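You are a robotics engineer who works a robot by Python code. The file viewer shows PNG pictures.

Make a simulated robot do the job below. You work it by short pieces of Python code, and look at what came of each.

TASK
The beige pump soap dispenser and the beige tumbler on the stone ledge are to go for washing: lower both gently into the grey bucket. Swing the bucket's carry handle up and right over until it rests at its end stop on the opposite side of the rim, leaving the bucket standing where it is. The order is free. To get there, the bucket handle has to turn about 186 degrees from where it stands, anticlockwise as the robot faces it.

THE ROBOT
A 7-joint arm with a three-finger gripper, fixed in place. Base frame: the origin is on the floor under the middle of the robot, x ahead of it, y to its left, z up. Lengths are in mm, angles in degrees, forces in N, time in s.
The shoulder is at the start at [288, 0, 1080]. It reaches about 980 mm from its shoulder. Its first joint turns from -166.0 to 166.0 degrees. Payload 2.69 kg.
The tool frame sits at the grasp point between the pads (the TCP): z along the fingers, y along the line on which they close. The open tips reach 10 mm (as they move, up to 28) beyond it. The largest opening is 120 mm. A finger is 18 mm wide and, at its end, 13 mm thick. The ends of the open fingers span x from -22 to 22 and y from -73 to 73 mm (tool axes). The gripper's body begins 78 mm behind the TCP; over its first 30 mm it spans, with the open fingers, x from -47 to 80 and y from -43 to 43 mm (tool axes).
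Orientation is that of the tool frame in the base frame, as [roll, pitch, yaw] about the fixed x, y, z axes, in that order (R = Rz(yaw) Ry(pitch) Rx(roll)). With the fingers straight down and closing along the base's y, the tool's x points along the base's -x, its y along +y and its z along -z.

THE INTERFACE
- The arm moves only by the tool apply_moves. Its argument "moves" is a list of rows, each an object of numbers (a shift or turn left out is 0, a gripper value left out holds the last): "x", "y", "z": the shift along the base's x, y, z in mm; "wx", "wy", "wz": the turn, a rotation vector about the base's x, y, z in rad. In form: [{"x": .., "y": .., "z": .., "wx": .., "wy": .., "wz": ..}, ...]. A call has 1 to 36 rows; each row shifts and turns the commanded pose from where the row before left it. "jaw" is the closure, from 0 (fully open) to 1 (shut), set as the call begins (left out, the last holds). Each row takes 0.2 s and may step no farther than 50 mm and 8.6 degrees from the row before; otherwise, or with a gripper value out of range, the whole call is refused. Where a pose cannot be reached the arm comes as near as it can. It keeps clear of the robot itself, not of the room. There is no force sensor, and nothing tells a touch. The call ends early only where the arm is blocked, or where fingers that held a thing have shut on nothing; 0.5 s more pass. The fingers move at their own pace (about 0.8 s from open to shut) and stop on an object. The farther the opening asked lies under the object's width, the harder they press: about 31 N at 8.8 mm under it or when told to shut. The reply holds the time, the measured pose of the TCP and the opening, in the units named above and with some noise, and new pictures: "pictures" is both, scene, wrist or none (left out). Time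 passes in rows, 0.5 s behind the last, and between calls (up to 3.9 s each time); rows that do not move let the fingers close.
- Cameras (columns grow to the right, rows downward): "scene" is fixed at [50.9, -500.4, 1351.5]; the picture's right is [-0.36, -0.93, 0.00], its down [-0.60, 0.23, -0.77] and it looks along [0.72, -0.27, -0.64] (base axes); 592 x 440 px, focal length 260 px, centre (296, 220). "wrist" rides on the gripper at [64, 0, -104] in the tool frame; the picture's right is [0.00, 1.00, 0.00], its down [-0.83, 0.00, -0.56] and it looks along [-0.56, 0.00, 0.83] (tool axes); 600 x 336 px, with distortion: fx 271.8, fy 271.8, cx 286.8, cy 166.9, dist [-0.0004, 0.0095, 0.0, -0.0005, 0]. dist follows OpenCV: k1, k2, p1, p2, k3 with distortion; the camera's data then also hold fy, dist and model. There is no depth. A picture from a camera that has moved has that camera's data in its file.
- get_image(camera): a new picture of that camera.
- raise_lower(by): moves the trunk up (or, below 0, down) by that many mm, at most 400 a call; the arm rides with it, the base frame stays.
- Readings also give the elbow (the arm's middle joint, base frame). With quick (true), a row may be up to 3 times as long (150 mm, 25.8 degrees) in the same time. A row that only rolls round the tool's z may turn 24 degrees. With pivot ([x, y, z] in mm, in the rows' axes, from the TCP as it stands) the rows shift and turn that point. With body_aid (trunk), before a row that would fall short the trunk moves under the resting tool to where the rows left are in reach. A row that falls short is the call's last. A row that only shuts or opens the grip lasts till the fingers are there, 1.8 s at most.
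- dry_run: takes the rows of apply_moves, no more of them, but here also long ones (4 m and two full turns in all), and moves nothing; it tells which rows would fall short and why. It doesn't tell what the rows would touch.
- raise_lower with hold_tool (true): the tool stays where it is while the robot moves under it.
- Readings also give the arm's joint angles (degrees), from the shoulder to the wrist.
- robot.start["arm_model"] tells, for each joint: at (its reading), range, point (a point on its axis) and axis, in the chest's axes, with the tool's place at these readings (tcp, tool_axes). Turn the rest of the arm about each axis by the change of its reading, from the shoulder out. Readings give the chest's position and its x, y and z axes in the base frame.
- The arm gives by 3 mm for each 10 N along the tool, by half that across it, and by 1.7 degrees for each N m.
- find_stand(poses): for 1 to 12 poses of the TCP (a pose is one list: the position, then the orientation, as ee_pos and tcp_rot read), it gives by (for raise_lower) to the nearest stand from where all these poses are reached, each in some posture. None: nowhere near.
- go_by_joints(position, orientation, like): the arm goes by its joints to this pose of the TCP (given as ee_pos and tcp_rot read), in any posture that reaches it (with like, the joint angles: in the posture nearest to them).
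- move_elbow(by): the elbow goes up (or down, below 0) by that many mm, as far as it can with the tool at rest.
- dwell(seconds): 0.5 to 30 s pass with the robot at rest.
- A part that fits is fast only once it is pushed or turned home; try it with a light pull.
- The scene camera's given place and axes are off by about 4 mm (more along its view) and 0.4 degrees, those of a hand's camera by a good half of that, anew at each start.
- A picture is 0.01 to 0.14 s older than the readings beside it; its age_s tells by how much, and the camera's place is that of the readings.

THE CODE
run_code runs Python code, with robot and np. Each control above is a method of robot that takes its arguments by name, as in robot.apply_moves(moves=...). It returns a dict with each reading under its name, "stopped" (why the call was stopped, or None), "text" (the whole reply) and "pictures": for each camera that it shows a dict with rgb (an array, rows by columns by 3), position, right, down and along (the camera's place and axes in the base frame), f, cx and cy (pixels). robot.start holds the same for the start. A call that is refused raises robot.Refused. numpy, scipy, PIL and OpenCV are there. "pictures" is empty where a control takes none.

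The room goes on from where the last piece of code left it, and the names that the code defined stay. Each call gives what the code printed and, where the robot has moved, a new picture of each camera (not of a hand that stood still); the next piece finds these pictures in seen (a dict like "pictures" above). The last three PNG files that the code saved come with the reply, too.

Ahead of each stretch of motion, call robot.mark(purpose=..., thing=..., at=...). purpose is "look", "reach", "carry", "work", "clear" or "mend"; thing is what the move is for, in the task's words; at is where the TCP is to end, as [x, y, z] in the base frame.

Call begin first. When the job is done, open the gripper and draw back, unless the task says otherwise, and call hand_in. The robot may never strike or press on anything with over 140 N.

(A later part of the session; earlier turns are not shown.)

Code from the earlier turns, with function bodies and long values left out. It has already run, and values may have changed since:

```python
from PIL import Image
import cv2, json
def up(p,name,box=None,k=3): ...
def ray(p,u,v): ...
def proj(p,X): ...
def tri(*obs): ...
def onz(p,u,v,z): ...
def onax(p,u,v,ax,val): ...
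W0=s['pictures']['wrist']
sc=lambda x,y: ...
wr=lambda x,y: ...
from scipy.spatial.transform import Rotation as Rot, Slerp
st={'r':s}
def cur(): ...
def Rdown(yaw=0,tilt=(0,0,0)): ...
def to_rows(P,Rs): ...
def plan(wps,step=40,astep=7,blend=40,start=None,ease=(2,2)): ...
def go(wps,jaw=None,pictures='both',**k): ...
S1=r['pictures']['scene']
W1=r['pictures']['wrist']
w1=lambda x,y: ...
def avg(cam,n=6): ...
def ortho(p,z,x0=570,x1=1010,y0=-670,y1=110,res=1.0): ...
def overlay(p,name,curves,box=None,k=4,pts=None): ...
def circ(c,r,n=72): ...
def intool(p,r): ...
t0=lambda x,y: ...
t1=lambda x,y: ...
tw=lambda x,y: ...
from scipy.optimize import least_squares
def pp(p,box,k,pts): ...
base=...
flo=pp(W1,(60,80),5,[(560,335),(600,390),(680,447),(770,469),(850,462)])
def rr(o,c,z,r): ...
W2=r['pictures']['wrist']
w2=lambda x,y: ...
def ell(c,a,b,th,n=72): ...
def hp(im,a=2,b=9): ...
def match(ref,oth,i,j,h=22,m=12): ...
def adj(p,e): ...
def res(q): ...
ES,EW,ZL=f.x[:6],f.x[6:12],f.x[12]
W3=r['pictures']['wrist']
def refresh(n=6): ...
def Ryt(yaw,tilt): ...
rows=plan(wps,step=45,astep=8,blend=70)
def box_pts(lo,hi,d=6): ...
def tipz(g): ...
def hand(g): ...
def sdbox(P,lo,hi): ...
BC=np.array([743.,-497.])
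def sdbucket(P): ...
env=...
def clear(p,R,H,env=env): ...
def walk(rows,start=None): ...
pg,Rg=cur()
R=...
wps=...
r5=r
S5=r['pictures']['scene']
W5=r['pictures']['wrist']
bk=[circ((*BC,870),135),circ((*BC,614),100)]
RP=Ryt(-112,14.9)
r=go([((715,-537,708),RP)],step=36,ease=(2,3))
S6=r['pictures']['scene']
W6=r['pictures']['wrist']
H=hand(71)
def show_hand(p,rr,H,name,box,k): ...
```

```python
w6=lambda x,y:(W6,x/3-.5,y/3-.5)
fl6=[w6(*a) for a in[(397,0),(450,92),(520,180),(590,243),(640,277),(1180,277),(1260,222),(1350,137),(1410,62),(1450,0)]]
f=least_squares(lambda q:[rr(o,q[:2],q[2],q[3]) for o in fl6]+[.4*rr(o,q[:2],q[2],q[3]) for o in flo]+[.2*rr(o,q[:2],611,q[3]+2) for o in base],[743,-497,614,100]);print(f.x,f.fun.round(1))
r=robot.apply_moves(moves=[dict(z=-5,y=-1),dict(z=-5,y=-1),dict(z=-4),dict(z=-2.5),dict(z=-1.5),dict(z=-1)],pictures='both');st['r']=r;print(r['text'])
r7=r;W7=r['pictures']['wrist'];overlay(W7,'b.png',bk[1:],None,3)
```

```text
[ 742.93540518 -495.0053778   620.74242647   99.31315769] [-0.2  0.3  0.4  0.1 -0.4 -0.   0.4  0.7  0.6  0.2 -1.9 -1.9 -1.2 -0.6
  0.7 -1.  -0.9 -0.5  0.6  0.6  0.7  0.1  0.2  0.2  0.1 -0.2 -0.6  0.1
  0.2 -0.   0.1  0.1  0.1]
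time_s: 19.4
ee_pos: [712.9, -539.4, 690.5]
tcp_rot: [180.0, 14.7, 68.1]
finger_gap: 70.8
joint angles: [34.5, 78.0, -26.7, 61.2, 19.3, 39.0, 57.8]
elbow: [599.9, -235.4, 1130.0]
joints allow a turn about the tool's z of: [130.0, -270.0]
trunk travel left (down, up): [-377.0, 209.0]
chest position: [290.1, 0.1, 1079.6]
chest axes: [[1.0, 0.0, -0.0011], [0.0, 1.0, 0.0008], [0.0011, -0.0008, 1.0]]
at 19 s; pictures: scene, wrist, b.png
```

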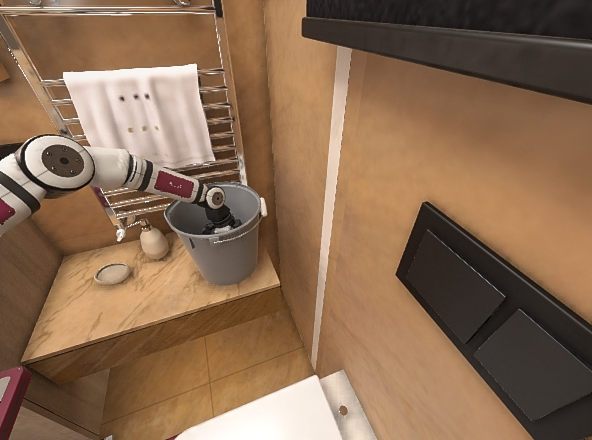

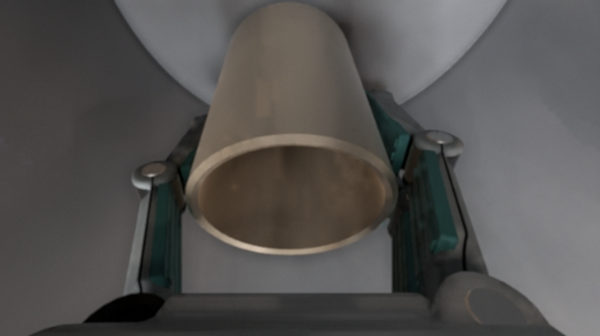

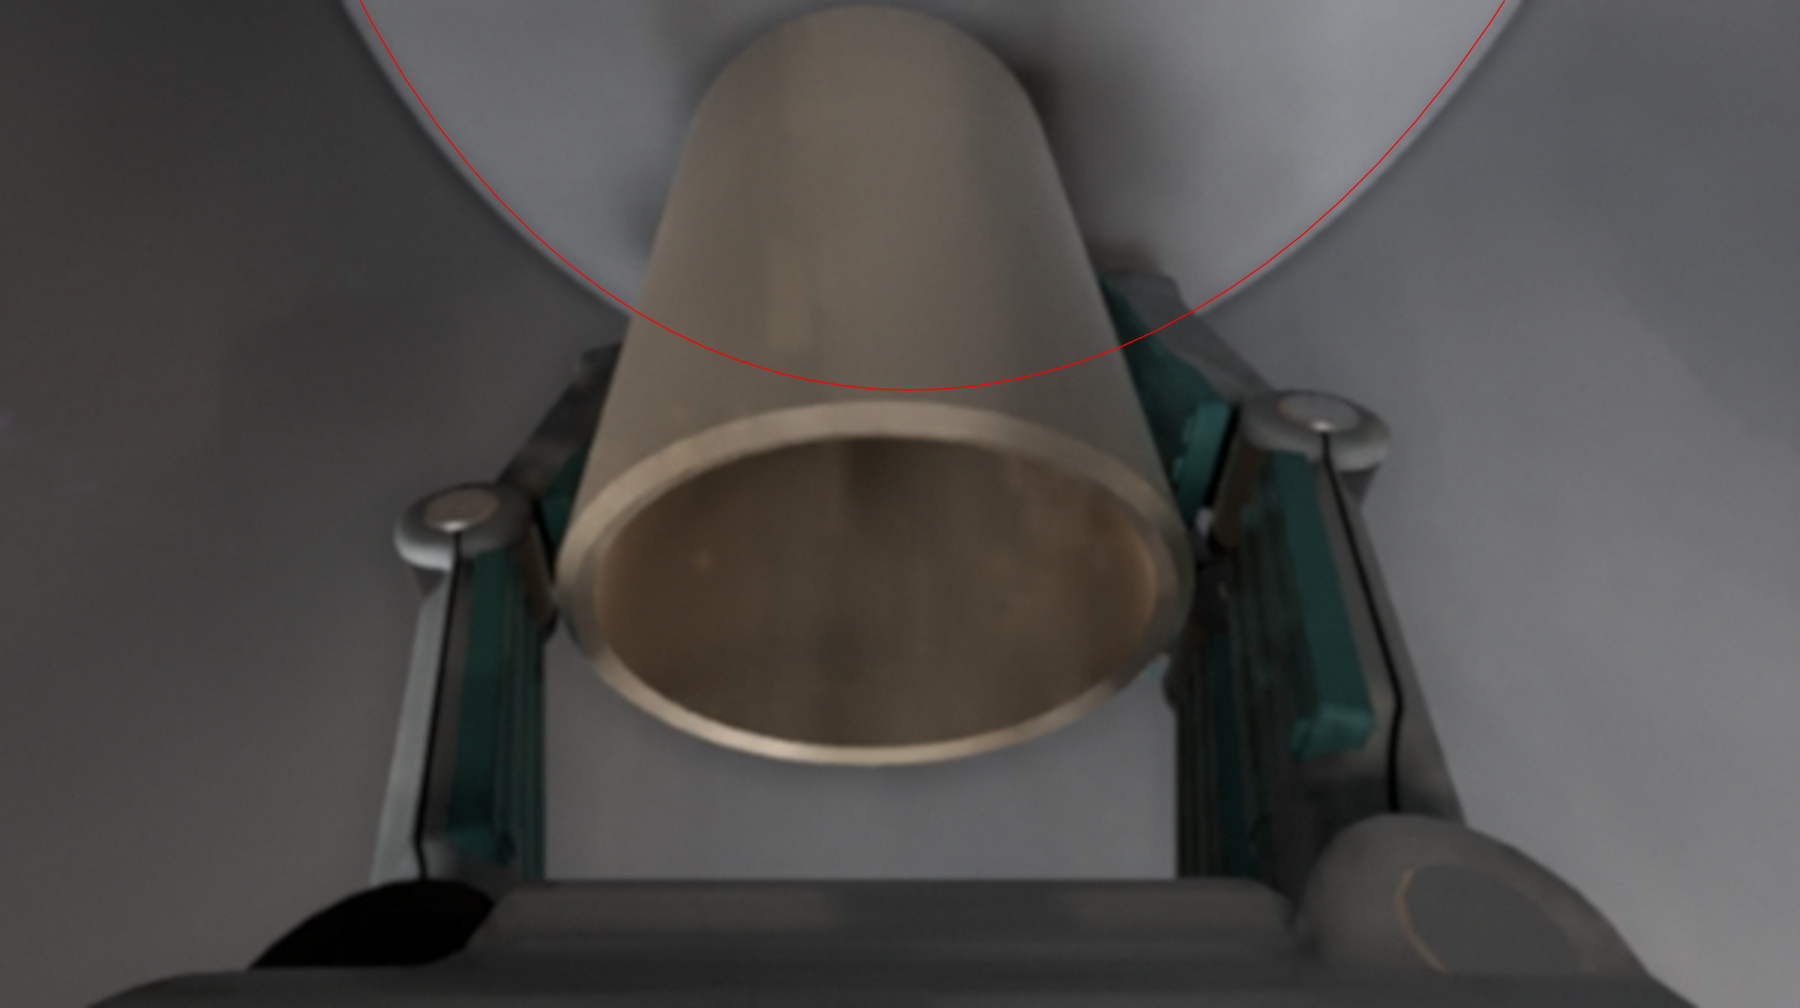

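```python
from scipy.interpolate import PchipInterpolator, CubicSpline
A1,A2,A0,A3,AS=adj(W1,EW),adj(W2,EW),adj(W0,EW),adj(W3,EW),adj(S1,ES)
sil=[(o,1) for o in pp(A2,(100,0),5,[(290,88),(230,102),(170,150),(135,220),(117,310),(122,390),(150,460),(175,500),(350,98),(420,140),(490,215),(540,300),(560,400),(548,490),(515,550),(400,597)])]\
 +[(o,.5) for o in pp(A1,(280,140),7,[(200,247),(150,262),(112,315),(103,385),(120,470),(148,535),(180,570),(260,268),(305,325),(333,410),(332,490),(315,548),(290,575)])]\
 +[(o,.3) for o in pp(AS,(60,190),10,[(815,425),(802,480),(812,560),(840,635),(900,685),(970,695),(1040,665),(1085,590),(1070,510),(1020,430),(960,380)])]\
 +[(o,.7) for o in pp(A3,(0,0),3,[(72,0),(92,50),(95,95),(75,145),(40,195)])]
zs=np.array([611,620,635,655,680,700,715,724,728.])
zz=np.linspace(611,728,118)
def sdist(o,c,prof):
    oo,d=ray(*o);X=oo[:2]+np.outer((zz-oo[2])/d[2],d[:2]);return (np.hypot(*(X-c).T)-prof).min()
r0=np.array([30,38,45,47,43,36,28,20,15.])
def res(q):
    prof=PchipInterpolator(zs,q[2:])(zz);sl=np.diff(q[2:])/np.diff(zs)
    return [w*sdist(o,q[:2],prof) for o,w in sil]+list(.04*(q[2:]-r0))+list(1.0*np.diff(np.arctan(sl)))
f=least_squares(res,np.r_[897,-248,r0]);print(f.x.round(1),f.fun.round(1));DQ=f.x
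cs=[circ((*DQ[:2],z),a) for z,a in zip(zs,DQ[2:])]+[circ((*DQ[:2],z),a) for z,a in((745,15),(752,11),(772,11))]
overlay(A2,'a.png',cs,(100,0,260,160),7);overlay(A1,'b.png',cs,(280,160,370,250),12);overlay(AS,'c.png',cs,(110,205,180,270),16)
```

```text
[ 894.  -248.5   36.7   39.2   49.    52.    47.5   34.2   28.9   23.3
   22.5] [ 5.6  5.6  3.4  0.5 -1.  -0.5 -1.9 -4.7  3.9 -0.9 -6.8 -7.6 -4.3  1.1
  5.   3.4  2.5  2.4 -1.  -4.9 -5.4 -0.6 -1.2 -0.  -4.2 -4.5 -1.1  2.5
  1.3  0.2  0.7 -1.8 -1.   0.6  0.  -0.9 -1.5 -3.4 -2.1 -0.2 -0.7  1.5
  2.3  2.8  3.8  0.3  0.   0.2  0.2  0.2 -0.1  0.   0.1  0.3  0.3 -0.4
 -0.3 -0.4  0.2 -0.2  0.3]
at 19 s; pictures: a.png, b.png, c.png
```

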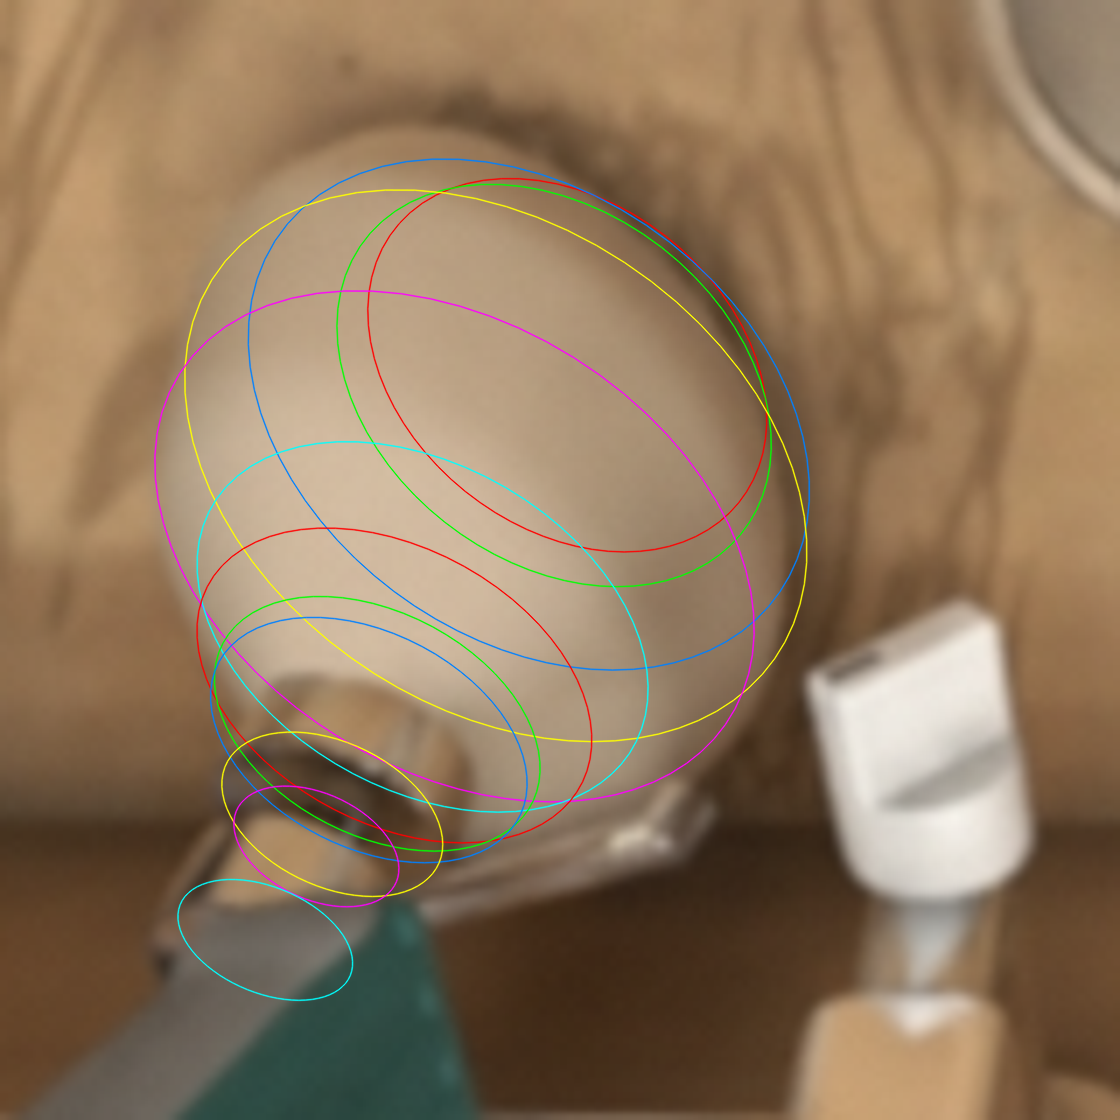

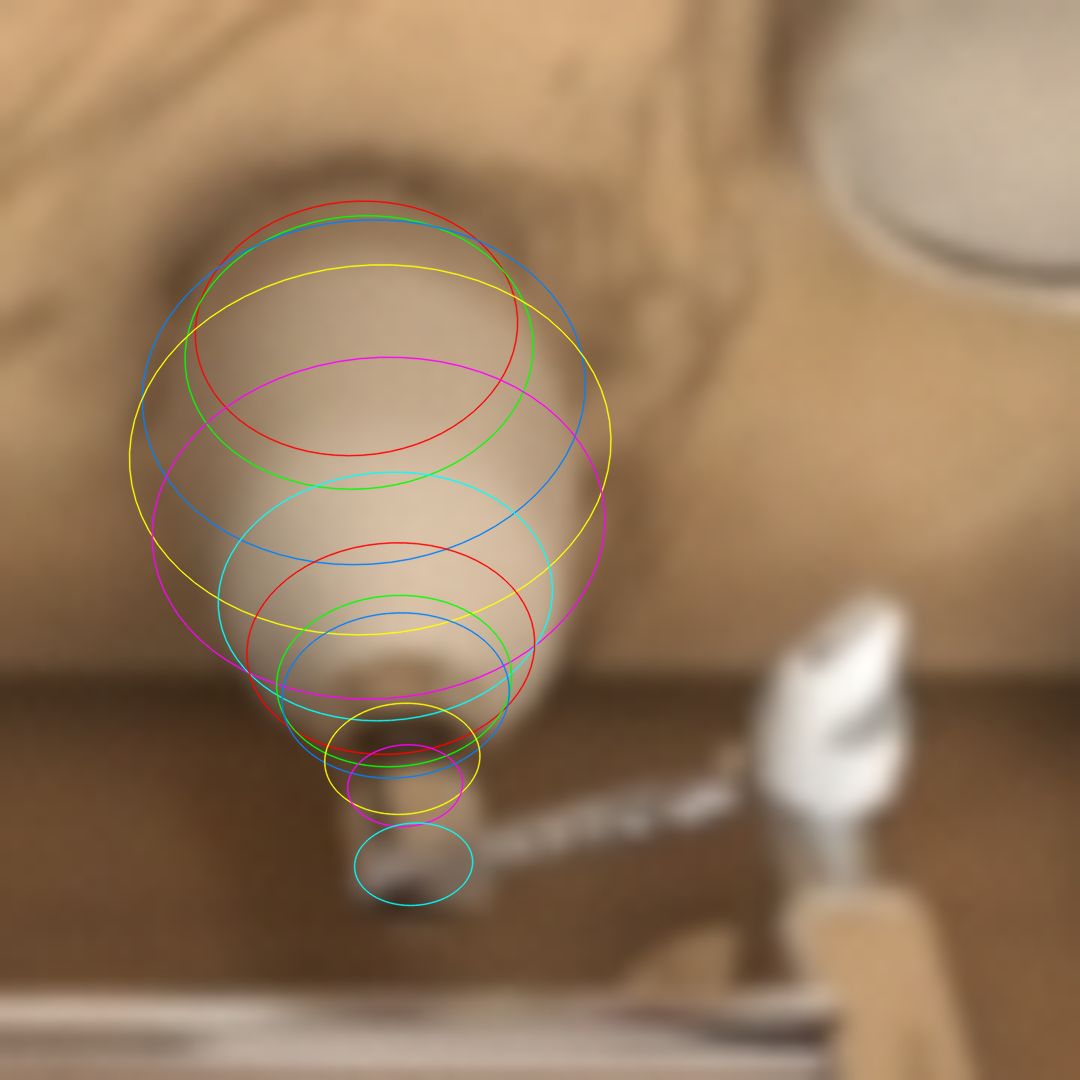

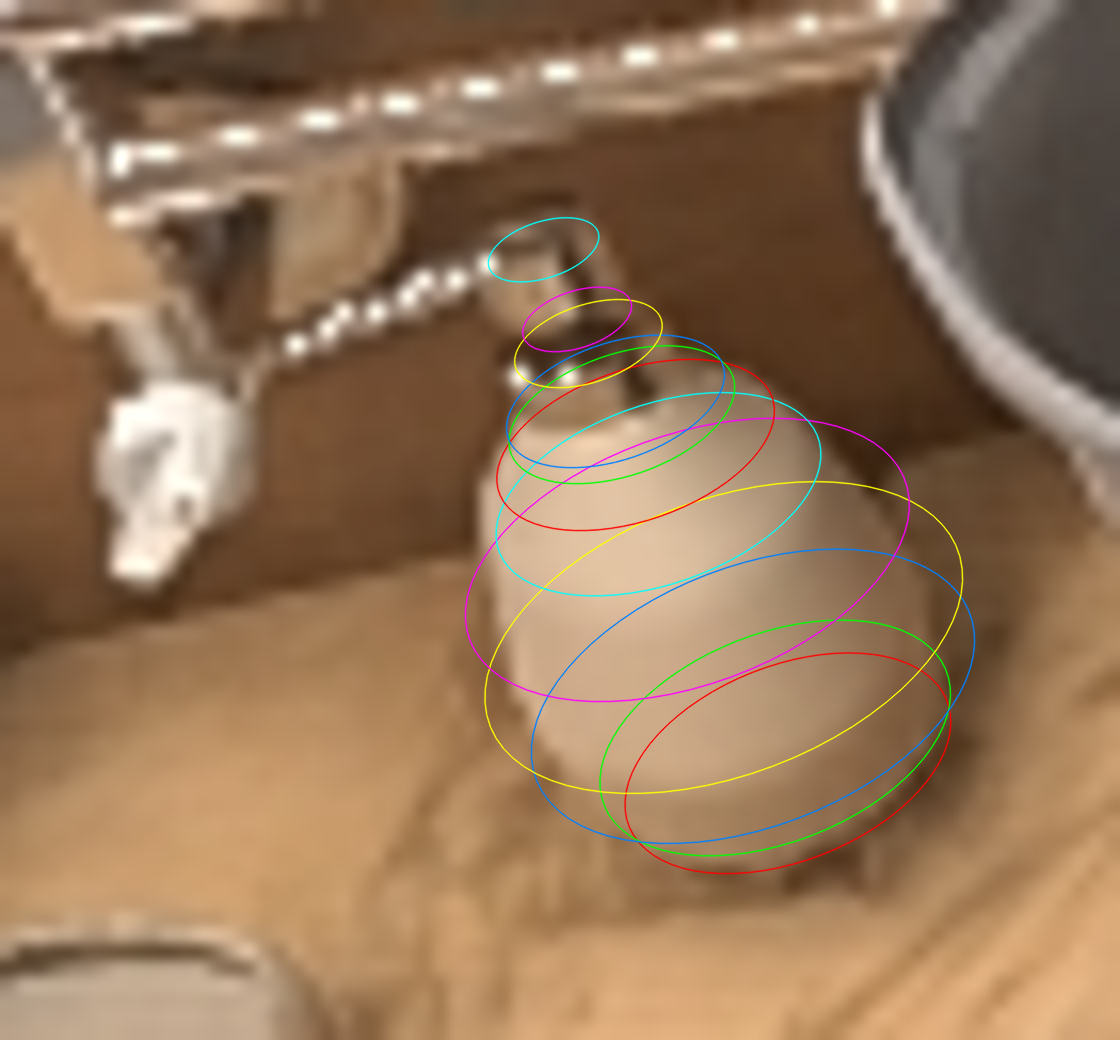

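```python
def sdist2(o,c,prof,k,th):
    oo,d=ray(*o);X=oo[:2]+np.outer((zz-oo[2])/d[2],d[:2])-c;th=np.radians(th)
    u=X@[np.cos(th),np.sin(th)];v=X@[-np.sin(th),np.cos(th)]
    return (np.hypot(u/k,v)-prof).min()
r0=np.array([27,33,38,41,39,33,25,17,12.])
def res(q):
    prof=PchipInterpolator(zs,q[4:])(zz);sl=np.diff(q[4:])/np.diff(zs)
    return [w*sdist2(o,q[:2],prof,q[2],q[3]) for o,w in sil]+list(.04*(q[4:]-r0))+list(2.0*(np.diff(np.arctan(sl))+.2))
f=least_squares(res,np.r_[897,-248,1.3,12,r0]);print(f.x.round(2),f.fun.round(1));DQ=f.x
cs=[ell((*DQ[:2],z),a*DQ[2],a,DQ[3]) for z,a in zip(zs,DQ[4:])]+[circ((*DQ[:2],z),a) for z,a in((745,15),(752,11),(772,11))]
overlay(A2,'a.png',cs,(100,0,260,160),7);overlay(A1,'b.png',cs,(280,160,370,250),12);overlay(AS,'c.png',cs,(110,205,180,270),16)
```

```text
[ 893.05 -247.28    1.38   18.51   25.81   33.59   39.54   41.55   39.09
   32.44   25.43   17.34   12.33] [ 0.1 -0.2 -0.7 -0.9 -0.2  1.   0.  -0.4  0.6 -0.1 -1.2 -0.7 -0.4  0.4
  0.8 -2.9  0.6  0.5  0.2 -0.2 -0.4  1.   0.9  0.4 -0.5 -0.3  0.1  1.2
  0.8  0.2  0.6  0.6  1.5  1.2  0.3 -0.5  0.1  0.1  0.3  0.8 -0.1  0.5
  0.3 -0.   0.5 -0.   0.   0.1  0.   0.  -0.   0.   0.   0.  -0.3 -0.2
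  0.  -0.   0.2 -0.2  0.1]
at 19 s; pictures: a.png, b.png, c.png
```

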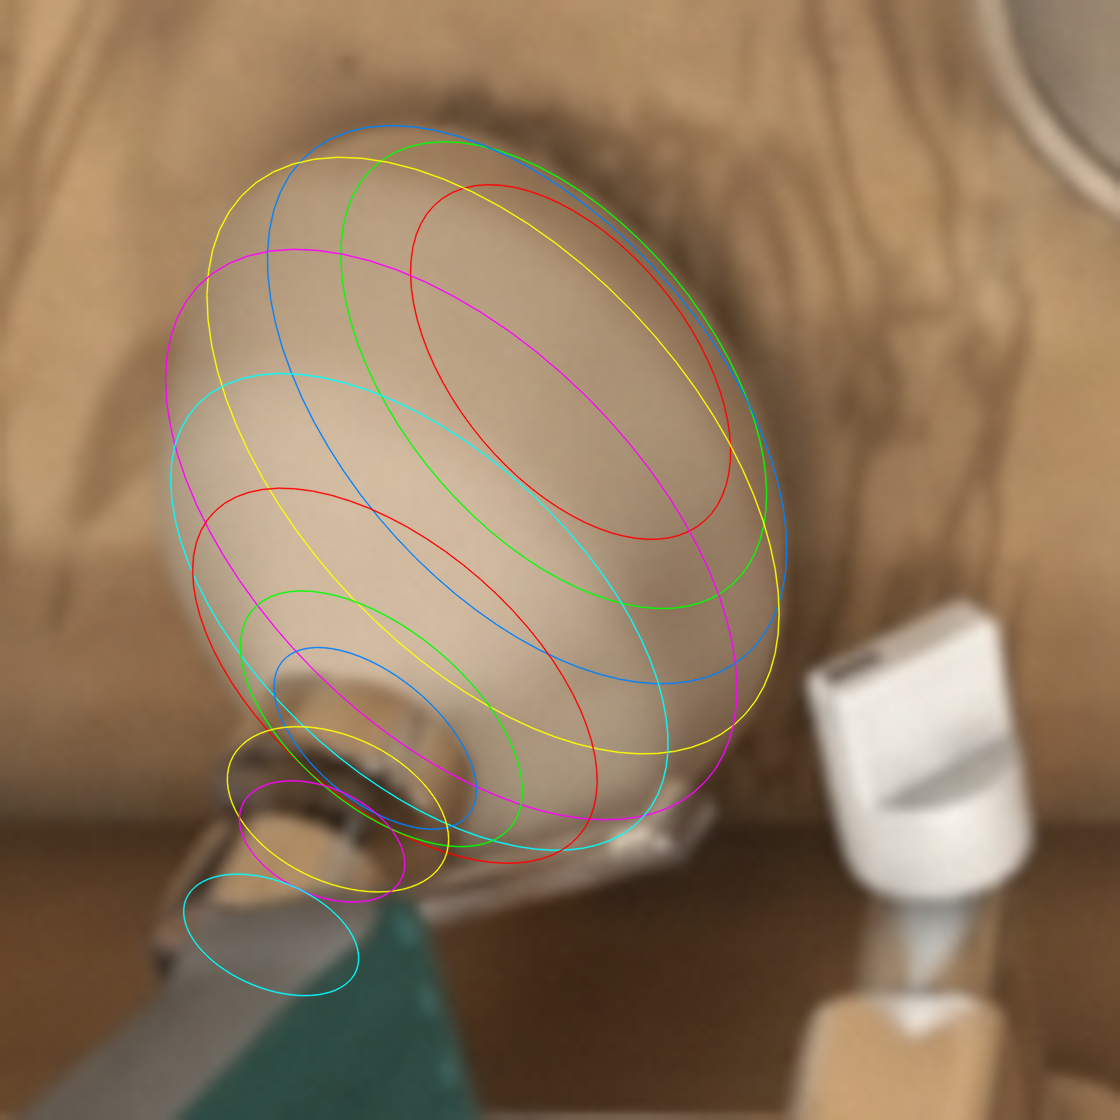

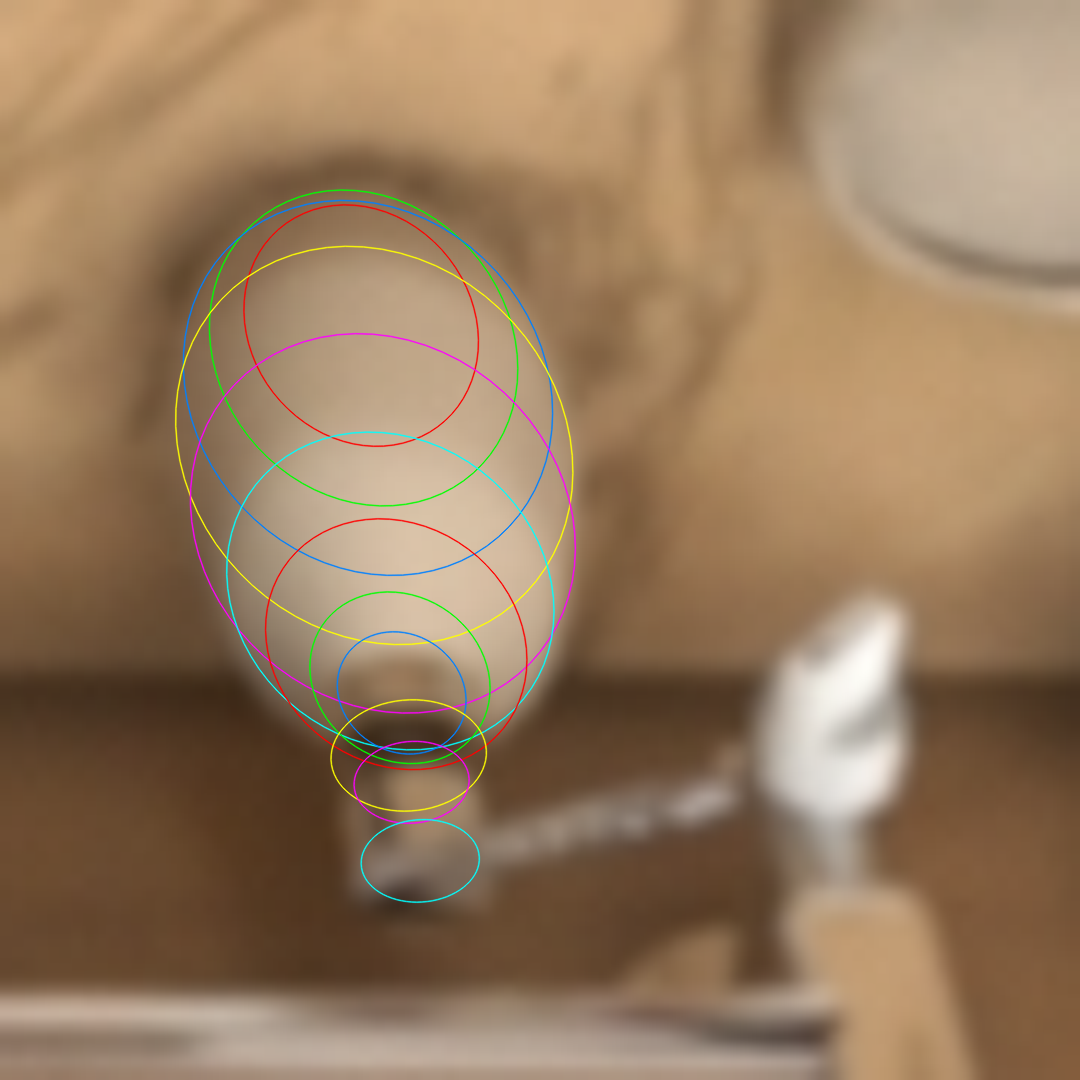

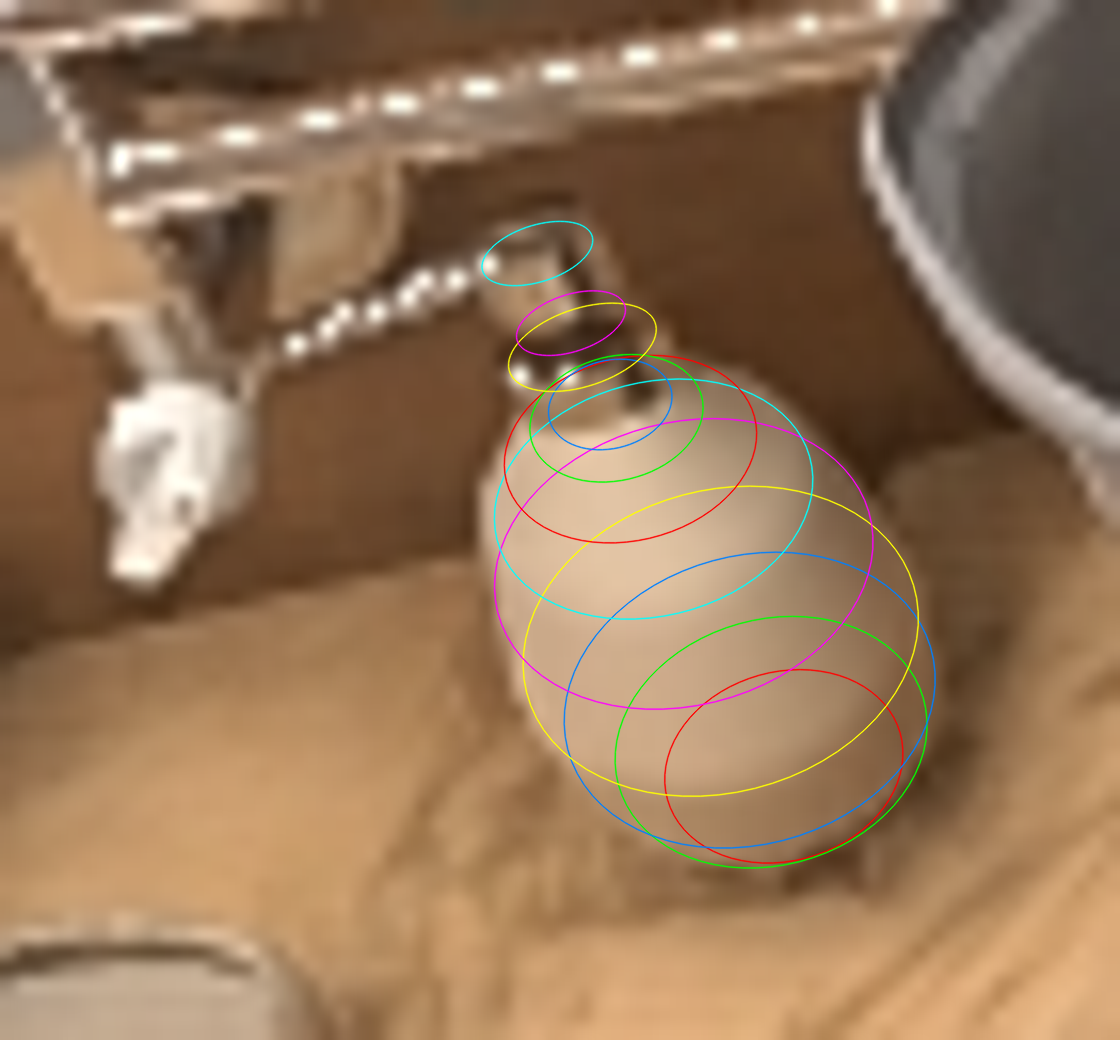

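```python
T5=intool(adj(S5,ES),r5)
for n,a in [('box TL',(455,570)),('box TR',(510,535)),('box BR',(565,635)),('box B',(520,670)),('body BR',(500,700)),('body BL',(335,760))]:
    o=pp(T5,(155,70),8,[a])[0];print(n,[onax(*o,1,y)[[0,2]] for y in(-43,-15,0,15,30)])
dz=np.r_[611,615,np.arange(620,729,6)]
dprof=PchipInterpolator(zs,DQ[4:])
# dispenser in own frame (long axis x, base z=0)
DP=np.vstack([ell((0,0,z-611),float(dprof(z))*DQ[2],float(dprof(z)),0,36) for z in dz]+[circ((0,0,z-611),a,12) for z,a in((735,15),(745,15),(755,12),(765,12),(774,12))]+[np.array([(x,y,155+h) for y in np.arange(12,66,5) for x,h in((-3,0),(3,0),(0,3),(0,-3))])])
BC=np.array([743.,-496.]);TC=np.array([713,-539.5])
def sdtum(P): 
    q=np.stack([np.hypot(*(P[:,:2]-TC).T)-38,P[:,2]-717],1);return np.linalg.norm(np.maximum(q,0),axis=1)+np.minimum(q.max(1),0)
def grasp_pose(c,yaw,t,zc,u=-1,zb=611):
    R=Ryt(yaw,t);a=np.array([np.cos(np.radians(yaw)),np.sin(np.radians(yaw)),0])
    return np.array([c[0],c[1],zc+zb-611])+a*u-R.apply([0,0,22.5]),R
Hh=hand(94);HP=np.vstack(list(Hh.values()))
from scipy.optimize import minimize
def score(q,t,det=False):
    c=BC+q[:2];P=Rot.from_euler('z',q[2],degrees=True).apply(DP)+[*c,615]
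    p,R=grasp_pose(c,q[2],t,673,zb=615);Q=R.apply(HP)+p
    v=[sdbucket(P).min(),sdtum(P).min(),sdbucket(Q).min(),sdtum(Q).min()]
    return np.round(v,1) if det else -min(v)
for t in(22,25,28):
  for yaw in(-30,-15,0,15,30):
    f=minimize(lambda q:score([*q,yaw],t),[40,20],method='Nelder-Mead',options=dict(xatol=.3,fatol=.1,initial_simplex=[[35,20],[42,20],[35,28]]))
    print(t,yaw,f.x.round(1),score([*f.x,yaw],t,True))
up(S6,'a.png',(170,165,270,250),11)
```

```text
box TL [array([ -45.2, -133.3]), array([ -32.1, -124.6]), array([ -25., -120.]), array([ -18. , -115.3]), array([ -10.9, -110.6])]
box TR [array([ -65.9, -138.9]), array([ -53.7, -130.5]), array([ -47.2, -126. ]), array([ -40.7, -121.5]), array([ -34.1, -117. ])]
box BR [array([ -68.2, -106.4]), array([-56.2, -96.5]), array([-49.7, -91.1]), array([-43.3, -85.8]), array([-36.8, -80.4])]
box B [array([-49.9, -99.5]), array([-37. , -89.2]), array([-30.1, -83.6]), array([-23.1, -78.1]), array([-16.2, -72.6])]
body BR [array([-39.5, -91.9]), array([-26.1, -81.2]), array([-18.9, -75.5]), array([-11.7, -69.8]), array([ -4.5, -64.1])]
body BL [array([ 20.7, -86.2]), array([ 37. , -75.2]), array([ 45.7, -69.4]), array([ 54.5, -63.5]), array([ 63.2, -57.6])]
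22 -30 [42. 28.] [ 6.6 21.1 -1.4 -1.5]
22 -15 [51.  31.6] [-1.3 26.8 -1.4  3.1]
22 0 [41.1 15.3] [ 4.4  4.4 11.2  4.4]
22 15 [29.3 31.7] [6.7 6.8 6.8 9.6]
22 30 [19.1 39.8] [ 6.1  6.   6.1 16. ]
25 -30 [40.2 46. ] [-0.5 34.2 -1.4  9.6]
25 -15 [62.3 20.3] [-1.4 26.6 -1.4  6.3]
25 0 [42.9 12.5] [ 3.3  3.3 10.2  3.3]
25 15 [33.4 27.5] [5.4 5.4 5.4 9. ]
25 30 [24.5 36.5] [ 5.   5.   5.1 16.2]
28 -30 [45.8 35.7] [-1.1 29.3 -1.4  2.2]
28 -15 [61.2 19.8] [-1.4 25.5 -1.4  3. ]
28 0 [44.8  9.1] [2.  2.1 7.5 2. ]
28 15 [37.3 23.1] [4.1 4.1 4.  8.5]
28 30 [30.1 32. ] [ 4.   4.   4.1 15.9]
at 19 s; pictures: a.png
```

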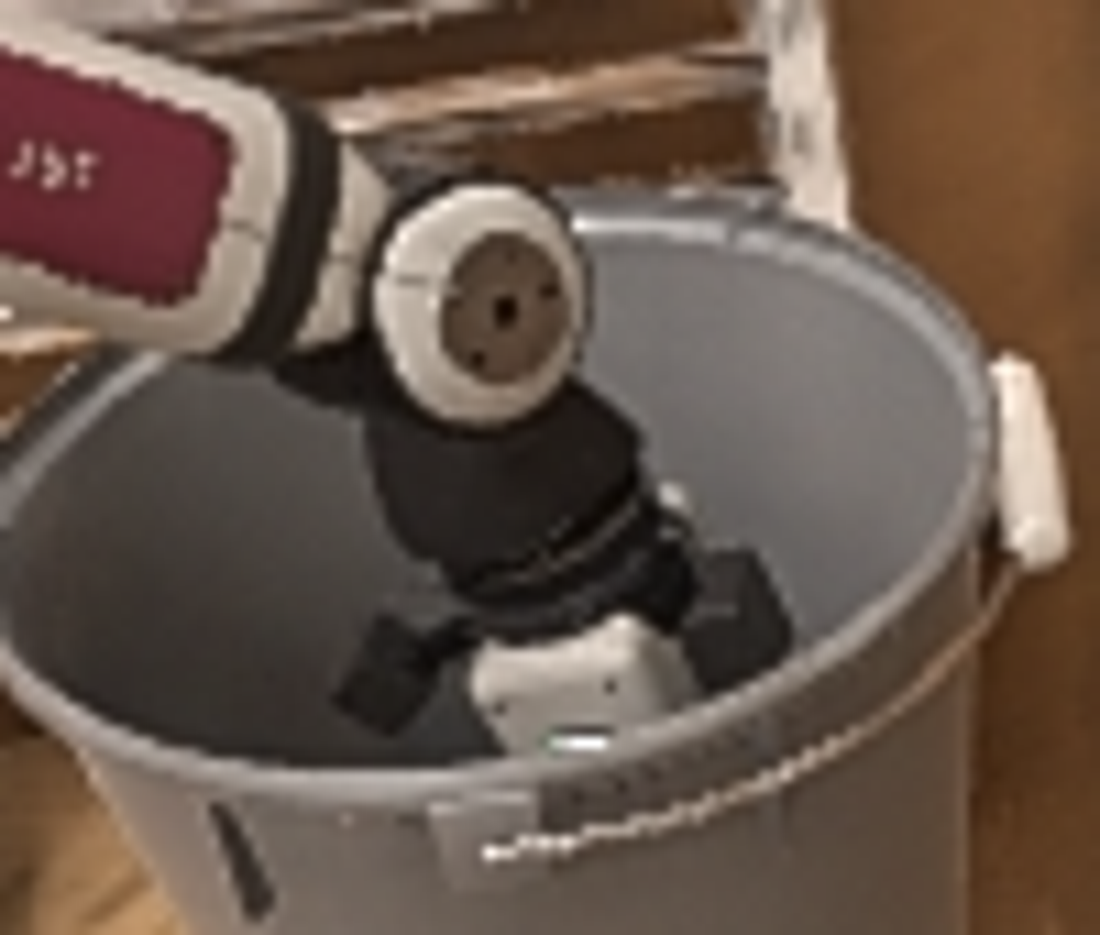

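```python
_hand=hand
def hand(g):
    H=_hand(g)
    b=box_pts((-1,-43,-140),(1,43,-82),6);b=box_pts((-42,-43,-140),(42,43,-82),6);b[:,0]*=np.interp(b[:,1],[-43,25,43],[24/42,1,1]);H['body']=b
    H['box']=box_pts((-47,-15,-128),(-25,15,-86),6)
    c=box_pts((-12,-13,-22),(12,13,2),6);H['cam']=np.array([64,0,-104])+np.outer(c[:,0],[.83,0,.56])+np.outer(c[:,1],[0,1,0])+np.outer(c[:,2],[-.56,0,.83])
    H['wrist']=np.vstack([circ((0,0,z),np.interp(-z,[140,170,195,205,280],[35,38,40,50,50]),24) for z in np.arange(-140,-285,-8)])
    return H
from scipy.spatial import cKDTree
DW=Rot.from_euler('z',DQ[3],degrees=True).apply(DP)+[*DQ[:2],611]
pump=DW[DW[:,2]>730];pump=np.vstack([pump,[[*DQ[:2],774]]]);kt=cKDTree(pump)
env2=dict(env,pump=lambda P:kt.query(P)[0],tumbler=sdtum)
for t in(22,25,28,30):
    for zc in(665,671,677):
        p,R=grasp_pose(DQ[:2],18.5,t,zc,u=-2)
        print(t,zc,p.round(1),clear(p,R,hand(100),env2)[:4],clear(p,R,hand(79),env2)[:2])
HP=np.vstack(list(hand(94).values()))
for t in(25,28,30):
  for yaw in(0,8,15,22):
    f=minimize(lambda q:score([*q,yaw],t),[40,20],method='Nelder-Mead',options=dict(xatol=.3,fatol=.1,initial_simplex=[[35,20],[42,20],[35,28]]))
    print(t,yaw,f.x.round(1),score([*f.x,yaw],t,True))
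```

```text
22 665 [ 883.2 -250.6  685.9] [(0.6, 'link+', 'valve'), (1.2, 'body', 'pump'), (4.2, 'box', 'pump'), (6.9, 'tip+', 'valve')] [(1.2, 'body', 'pump'), (4.2, 'box', 'pump')]
22 671 [ 883.2 -250.6  691.9] [(0.6, 'link+', 'valve'), (5.5, 'body', 'pump'), (6.2, 'tip+', 'valve'), (9.0, 'link+', 'pump')] [(5.5, 'body', 'pump'), (8.9, 'link+', 'pump')]
22 677 [ 883.2 -250.6  697.9] [(0.6, 'link+', 'valve'), (5.3, 'tip+', 'valve'), (6.8, 'link+', 'pump'), (11.1, 'body', 'pump')] [(6.4, 'link+', 'pump'), (9.9, 'link+', 'valve')]
25 665 [ 882.1 -250.9  685.4] [(2.1, 'link+', 'valve'), (2.2, 'body', 'pump'), (5.9, 'box', 'pump'), (7.7, 'tip+', 'valve')] [(2.2, 'body', 'pump'), (5.9, 'box', 'pump')]
25 671 [ 882.1 -250.9  691.4] [(2.1, 'link+', 'valve'), (6.6, 'tip+', 'valve'), (7.2, 'body', 'pump'), (11.2, 'box', 'pump')] [(7.2, 'body', 'pump'), (10.9, 'link+', 'valve')]
25 677 [ 882.1 -250.9  697.4] [(2.1, 'link+', 'valve'), (5.7, 'tip+', 'valve'), (10.9, 'link+', 'pump'), (12.7, 'body', 'pump')] [(10.8, 'link+', 'pump'), (10.9, 'link+', 'valve')]
28 665 [ 881.1 -251.3  684.9] [(4.8, 'link+', 'valve'), (7.7, 'body', 'pump'), (7.9, 'box', 'pump'), (8.3, 'tip+', 'valve')] [(7.7, 'body', 'pump'), (7.9, 'box', 'pump')]
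28 671 [ 881.1 -251.3  690.9] [(4.8, 'link+', 'valve'), (7.2, 'tip+', 'valve'), (9.9, 'body', 'pump'), (13.2, 'box', 'pump')] [(9.9, 'body', 'pump'), (11.8, 'link+', 'valve')]
28 677 [ 881.1 -251.3  696.9] [(4.8, 'link+', 'valve'), (6.1, 'tip+', 'valve'), (14.4, 'body', 'pump'), (14.9, 'link+', 'pump')] [(11.8, 'link+', 'valve'), (14.4, 'body', 'pump')]
30 665 [ 880.5 -251.5  684.5] [(6.3, 'link+', 'valve'), (8.7, 'tip+', 'valve'), (9.4, 'box', 'pump'), (9.6, 'wrist', 'bucket')] [(9.4, 'box', 'pump'), (9.6, 'wrist', 'bucket')]
30 671 [ 880.5 -251.5  690.5] [(6.3, 'link+', 'valve'), (7.6, 'tip+', 'valve'), (10.6, 'wrist', 'bucket'), (12.7, 'body', 'pump')] [(10.6, 'wrist', 'bucket'), (12.6, 'link+', 'valve')]
30 677 [ 880.5 -251.5  696.5] [(6.3, 'link+', 'valve'), (6.5, 'tip+', 'valve'), (12.8, 'wrist', 'bucket'), (16.3, 'body', 'pump')] [(12.6, 'link+', 'valve'), (12.8, 'wrist', 'bucket')]
25 0 [42.9 12.5] [ 3.3  3.3 12.7  3.3]
25 8 [36.4 23.6] [ 5.4  5.6 10.3  5.4]
25 15 [29.2 31.8] [6.7 6.9 8.  6.8]
25 22 [23.6 36.5] [6.8 6.7 6.8 9.2]
28 0 [44.8  9.1] [ 2.   2.1 12.   2. ]
28 8 [39.1 20. ] [4.2 4.4 8.9 4.2]
28 15 [32.6 28.5] [5.6 5.8 5.6 5.9]
28 22 [28.8 32.4] [5.6 5.7 5.6 9.1]
30 0 [44.7 15.6] [0.9 6.9 2.3 0.9]
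30 8 [42.4 14.8] [2.8 2.8 2.8 4.4]
30 15 [40.3 19.6] [2.8 3.  2.8 8.8]
30 22 [38.1 23.2] [ 2.9  2.9  2.9 12.2]
at 19 s; pictures: none, as the robot has not moved
```

```python
PG,RG=grasp_pose(DQ[:2],18.5,26,671,u=-2);zt=RG.apply([0,0,1]);print(PG)
pre=np.array([822,-258,835.])
wps=[((718,-526,770),RP),((728,-510,900),Ryt(-100,15)),((760,-420,965),Ryt(-50,18)),((800,-275,950),Ryt(8,23)),(pre,RG)]
rows=plan(wps,step=45,astep=8,blend=55);print(len(rows))
for p,R in walk(rows): print(p.round(),clear(p,R,hand(92),env2)[:2])
print(clear(*cur(),hand(92),env2)[:5])
print(robot.dry_run(moves=rows)['text'])
for d in range(0,160,15): print(d,(PG-zt*d).round(),clear(PG-zt*d,RG,hand(98),env2)[:3])
```

```text
[ 881.80212861 -251.04208181  691.22286604]
23
[ 714. -537.  705.] [(7.8, 'tip+', 'tumbler'), (8.2, 'tip-', 'tumbler')]
[ 716. -532.  735.] [(7.8, 'tip+', 'tumbler'), (8.3, 'tip-', 'tumbler')]
[ 719. -525.  779.] [(28.5, 'tip-', 'bucket'), (33.9, 'link-', 'bucket')]
[ 722. -519.  823.] [(36.6, 'tip-', 'bucket'), (40.9, 'link-', 'bucket')]
[ 726. -514.  866.] [(44.9, 'tip-', 'bucket'), (52.9, 'link-', 'bucket')]
[ 730. -505.  896.] [(53.5, 'tip-', 'bucket'), (69.4, 'tip+', 'bucket')]
[ 734. -492.  913.] [(63.7, 'tip-', 'bucket'), (75.9, 'tip+', 'bucket')]
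[ 739. -478.  923.] [(67.1, 'tip+', 'bucket'), (71.7, 'tip-', 'bucket')]
[ 745. -463.  934.] [(59.3, 'tip+', 'bucket'), (80.8, 'tip-', 'bucket')]
[ 750. -449.  944.] [(57.8, 'tip+', 'bucket'), (77.9, 'link+', 'towel')]
[ 755. -435.  954.] [(61.2, 'tip+', 'bucket'), (74.9, 'tip+', 'towel')]
[ 760. -419.  961.] [(65.0, 'tip+', 'bucket'), (71.5, 'tip+', 'towel')]
[ 765. -401.  963.] [(66.6, 'tip+', 'bucket'), (69.0, 'tip+', 'towel')]
[ 771. -381.  961.] [(67.3, 'tip+', 'bucket'), (67.6, 'tip+', 'towel')]
[ 776. -361.  959.] [(67.2, 'tip+', 'towel'), (72.8, 'tip+', 'bucket')]
[ 782. -341.  957.] [(67.8, 'tip+', 'towel'), (71.6, 'tip-', 'bucket')]
[ 787. -322.  955.] [(63.2, 'tip-', 'bucket'), (69.3, 'tip+', 'towel')]
[ 793. -302.  953.] [(60.0, 'tip-', 'bucket'), (71.5, 'tip+', 'towel')]
[ 798. -284.  944.] [(55.3, 'tip-', 'bucket'), (72.7, 'tip+', 'towel')]
[ 806. -272.  919.] [(45.3, 'tip-', 'bucket'), (69.9, 'link-', 'bucket')]
[ 814. -264.  878.] [(41.7, 'link-', 'bucket'), (42.5, 'tip-', 'bucket')]
[ 819. -260.  849.] [(34.9, 'link-', 'bucket'), (43.1, 'tip-', 'bucket')]
[ 822. -258.  835.] [(39.3, 'link-', 'bucket'), (42.7, 'body', 'bucket')]
[(7.9, 'tip+', 'tumbler'), (8.1, 'tip-', 'tumbler'), (9.3, 'tip-', 'bucket'), (10.3, 'link+', 'tumbler'), (10.5, 'link-', 'tumbler')]
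every row is in reach
0 [ 882. -251.  691.] [(3.4, 'link+', 'valve'), (7.8, 'body', 'pump'), (7.8, 'tip+', 'valve')]
15 [ 876. -253.  705.] [(7.8, 'tip+', 'valve'), (8.8, 'link+', 'valve'), (15.0, 'link+', 'pump')]
30 [ 869. -255.  718.] [(7.7, 'tip+', 'valve'), (14.8, 'link+', 'pump'), (15.8, 'link+', 'valve')]
45 [ 863. -257.  732.] [(9.8, 'tip+', 'valve'), (16.0, 'link+', 'pump'), (18.9, 'tip+', 'pump')]
60 [ 857. -259.  745.] [(14.0, 'tip+', 'valve'), (18.8, 'tip+', 'pump'), (25.7, 'link+', 'pump')]
75 [ 851. -261.  759.] [(18.8, 'tip+', 'pump'), (19.9, 'tip+', 'valve'), (22.2, 'body', 'bucket')]
90 [ 844. -264.  772.] [(20.4, 'tip+', 'pump'), (22.3, 'body', 'bucket'), (30.7, 'tip+', 'valve')]
105 [ 838. -266.  786.] [(22.2, 'body', 'bucket'), (29.6, 'tip+', 'pump'), (35.8, 'cam', 'bucket')]
120 [ 832. -268.  799.] [(22.2, 'body', 'bucket'), (35.1, 'cam', 'bucket'), (37.7, 'link-', 'bucket')]
135 [ 826. -270.  813.] [(22.2, 'body', 'bucket'), (30.7, 'link-', 'bucket'), (35.1, 'cam', 'bucket')]
150 [ 819. -272.  826.] [(24.9, 'link-', 'bucket'), (26.5, 'body', 'bucket'), (37.3, 'cam', 'bucket')]
at 19 s; pictures: scene, wrist
```

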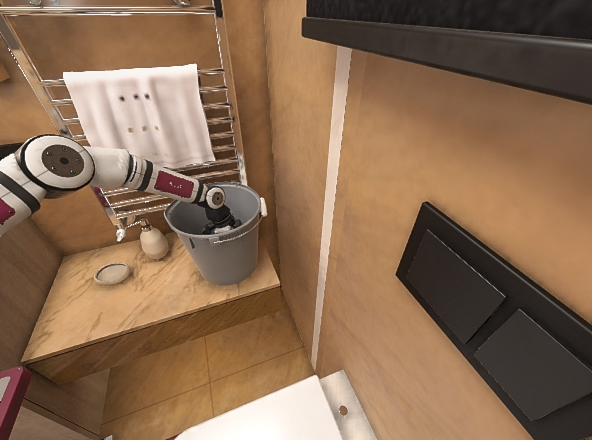

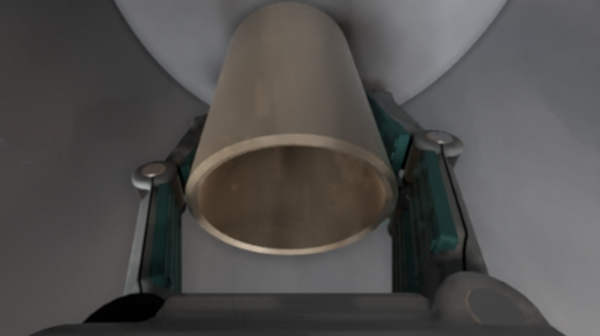

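```python
robot.mark(purpose='clear',thing='beige tumbler',at=[735,-490,915])
r=robot.apply_moves(moves=[{}],jaw=0.24,pictures='wrist');st['r']=r;print(r['text']);W8=r['pictures']['wrist']
up(W8,'c.png',None,2)
if r['finger_gap']>85:
    r=go([((718,-526,760),RP),((735,-490,915),Ryt(-75,16))],step=45,astep=8,blend=40,ease=(2,1))
    r9=r;S9=r['pictures']['scene'];W9=r['pictures']['wrist']
    overlay(W9,'b.png',bk+[circ((*TC,716),38)],None,3)
```

```text
time_s: 20.0
ee_pos: [712.5, -540.8, 688.1]
tcp_rot: [-179.9, 14.7, 68.1]
finger_gap: 91.3
joint angles: [34.6, 78.1, -26.7, 61.0, 19.3, 39.1, 57.8]
elbow: [601.9, -232.9, 1126.0]
joints allow a turn about the tool's z of: [130.0, -270.0]
trunk travel left (down, up): [-377.0, 209.0]
chest position: [290.1, 0.1, 1079.6]
chest axes: [[1.0, 0.0, -0.0011], [0.0, 1.0, 0.0008], [0.0011, -0.0008, 1.0]]
8 rows None
time_s: 22.7
ee_pos: [734.2, -489.6, 916.2]
tcp_rot: [179.9, 15.9, 105.1]
finger_gap: 91.3
joint angles: [33.6, 46.5, -18.3, 82.8, 8.7, 38.4, 23.9]
elbow: [541.3, -182.7, 1325.5]
joints allow a turn about the tool's z of: [180.0, -240.0]
trunk travel left (down, up): [-377.0, 209.0]
chest position: [290.0, 0.3, 1079.6]
chest axes: [[1.0, 0.0, -0.001], [0.0, 1.0, 0.0007], [0.001, -0.0007, 1.0]]
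at 23 s; pictures: scene, wrist, c.png, b.png
```

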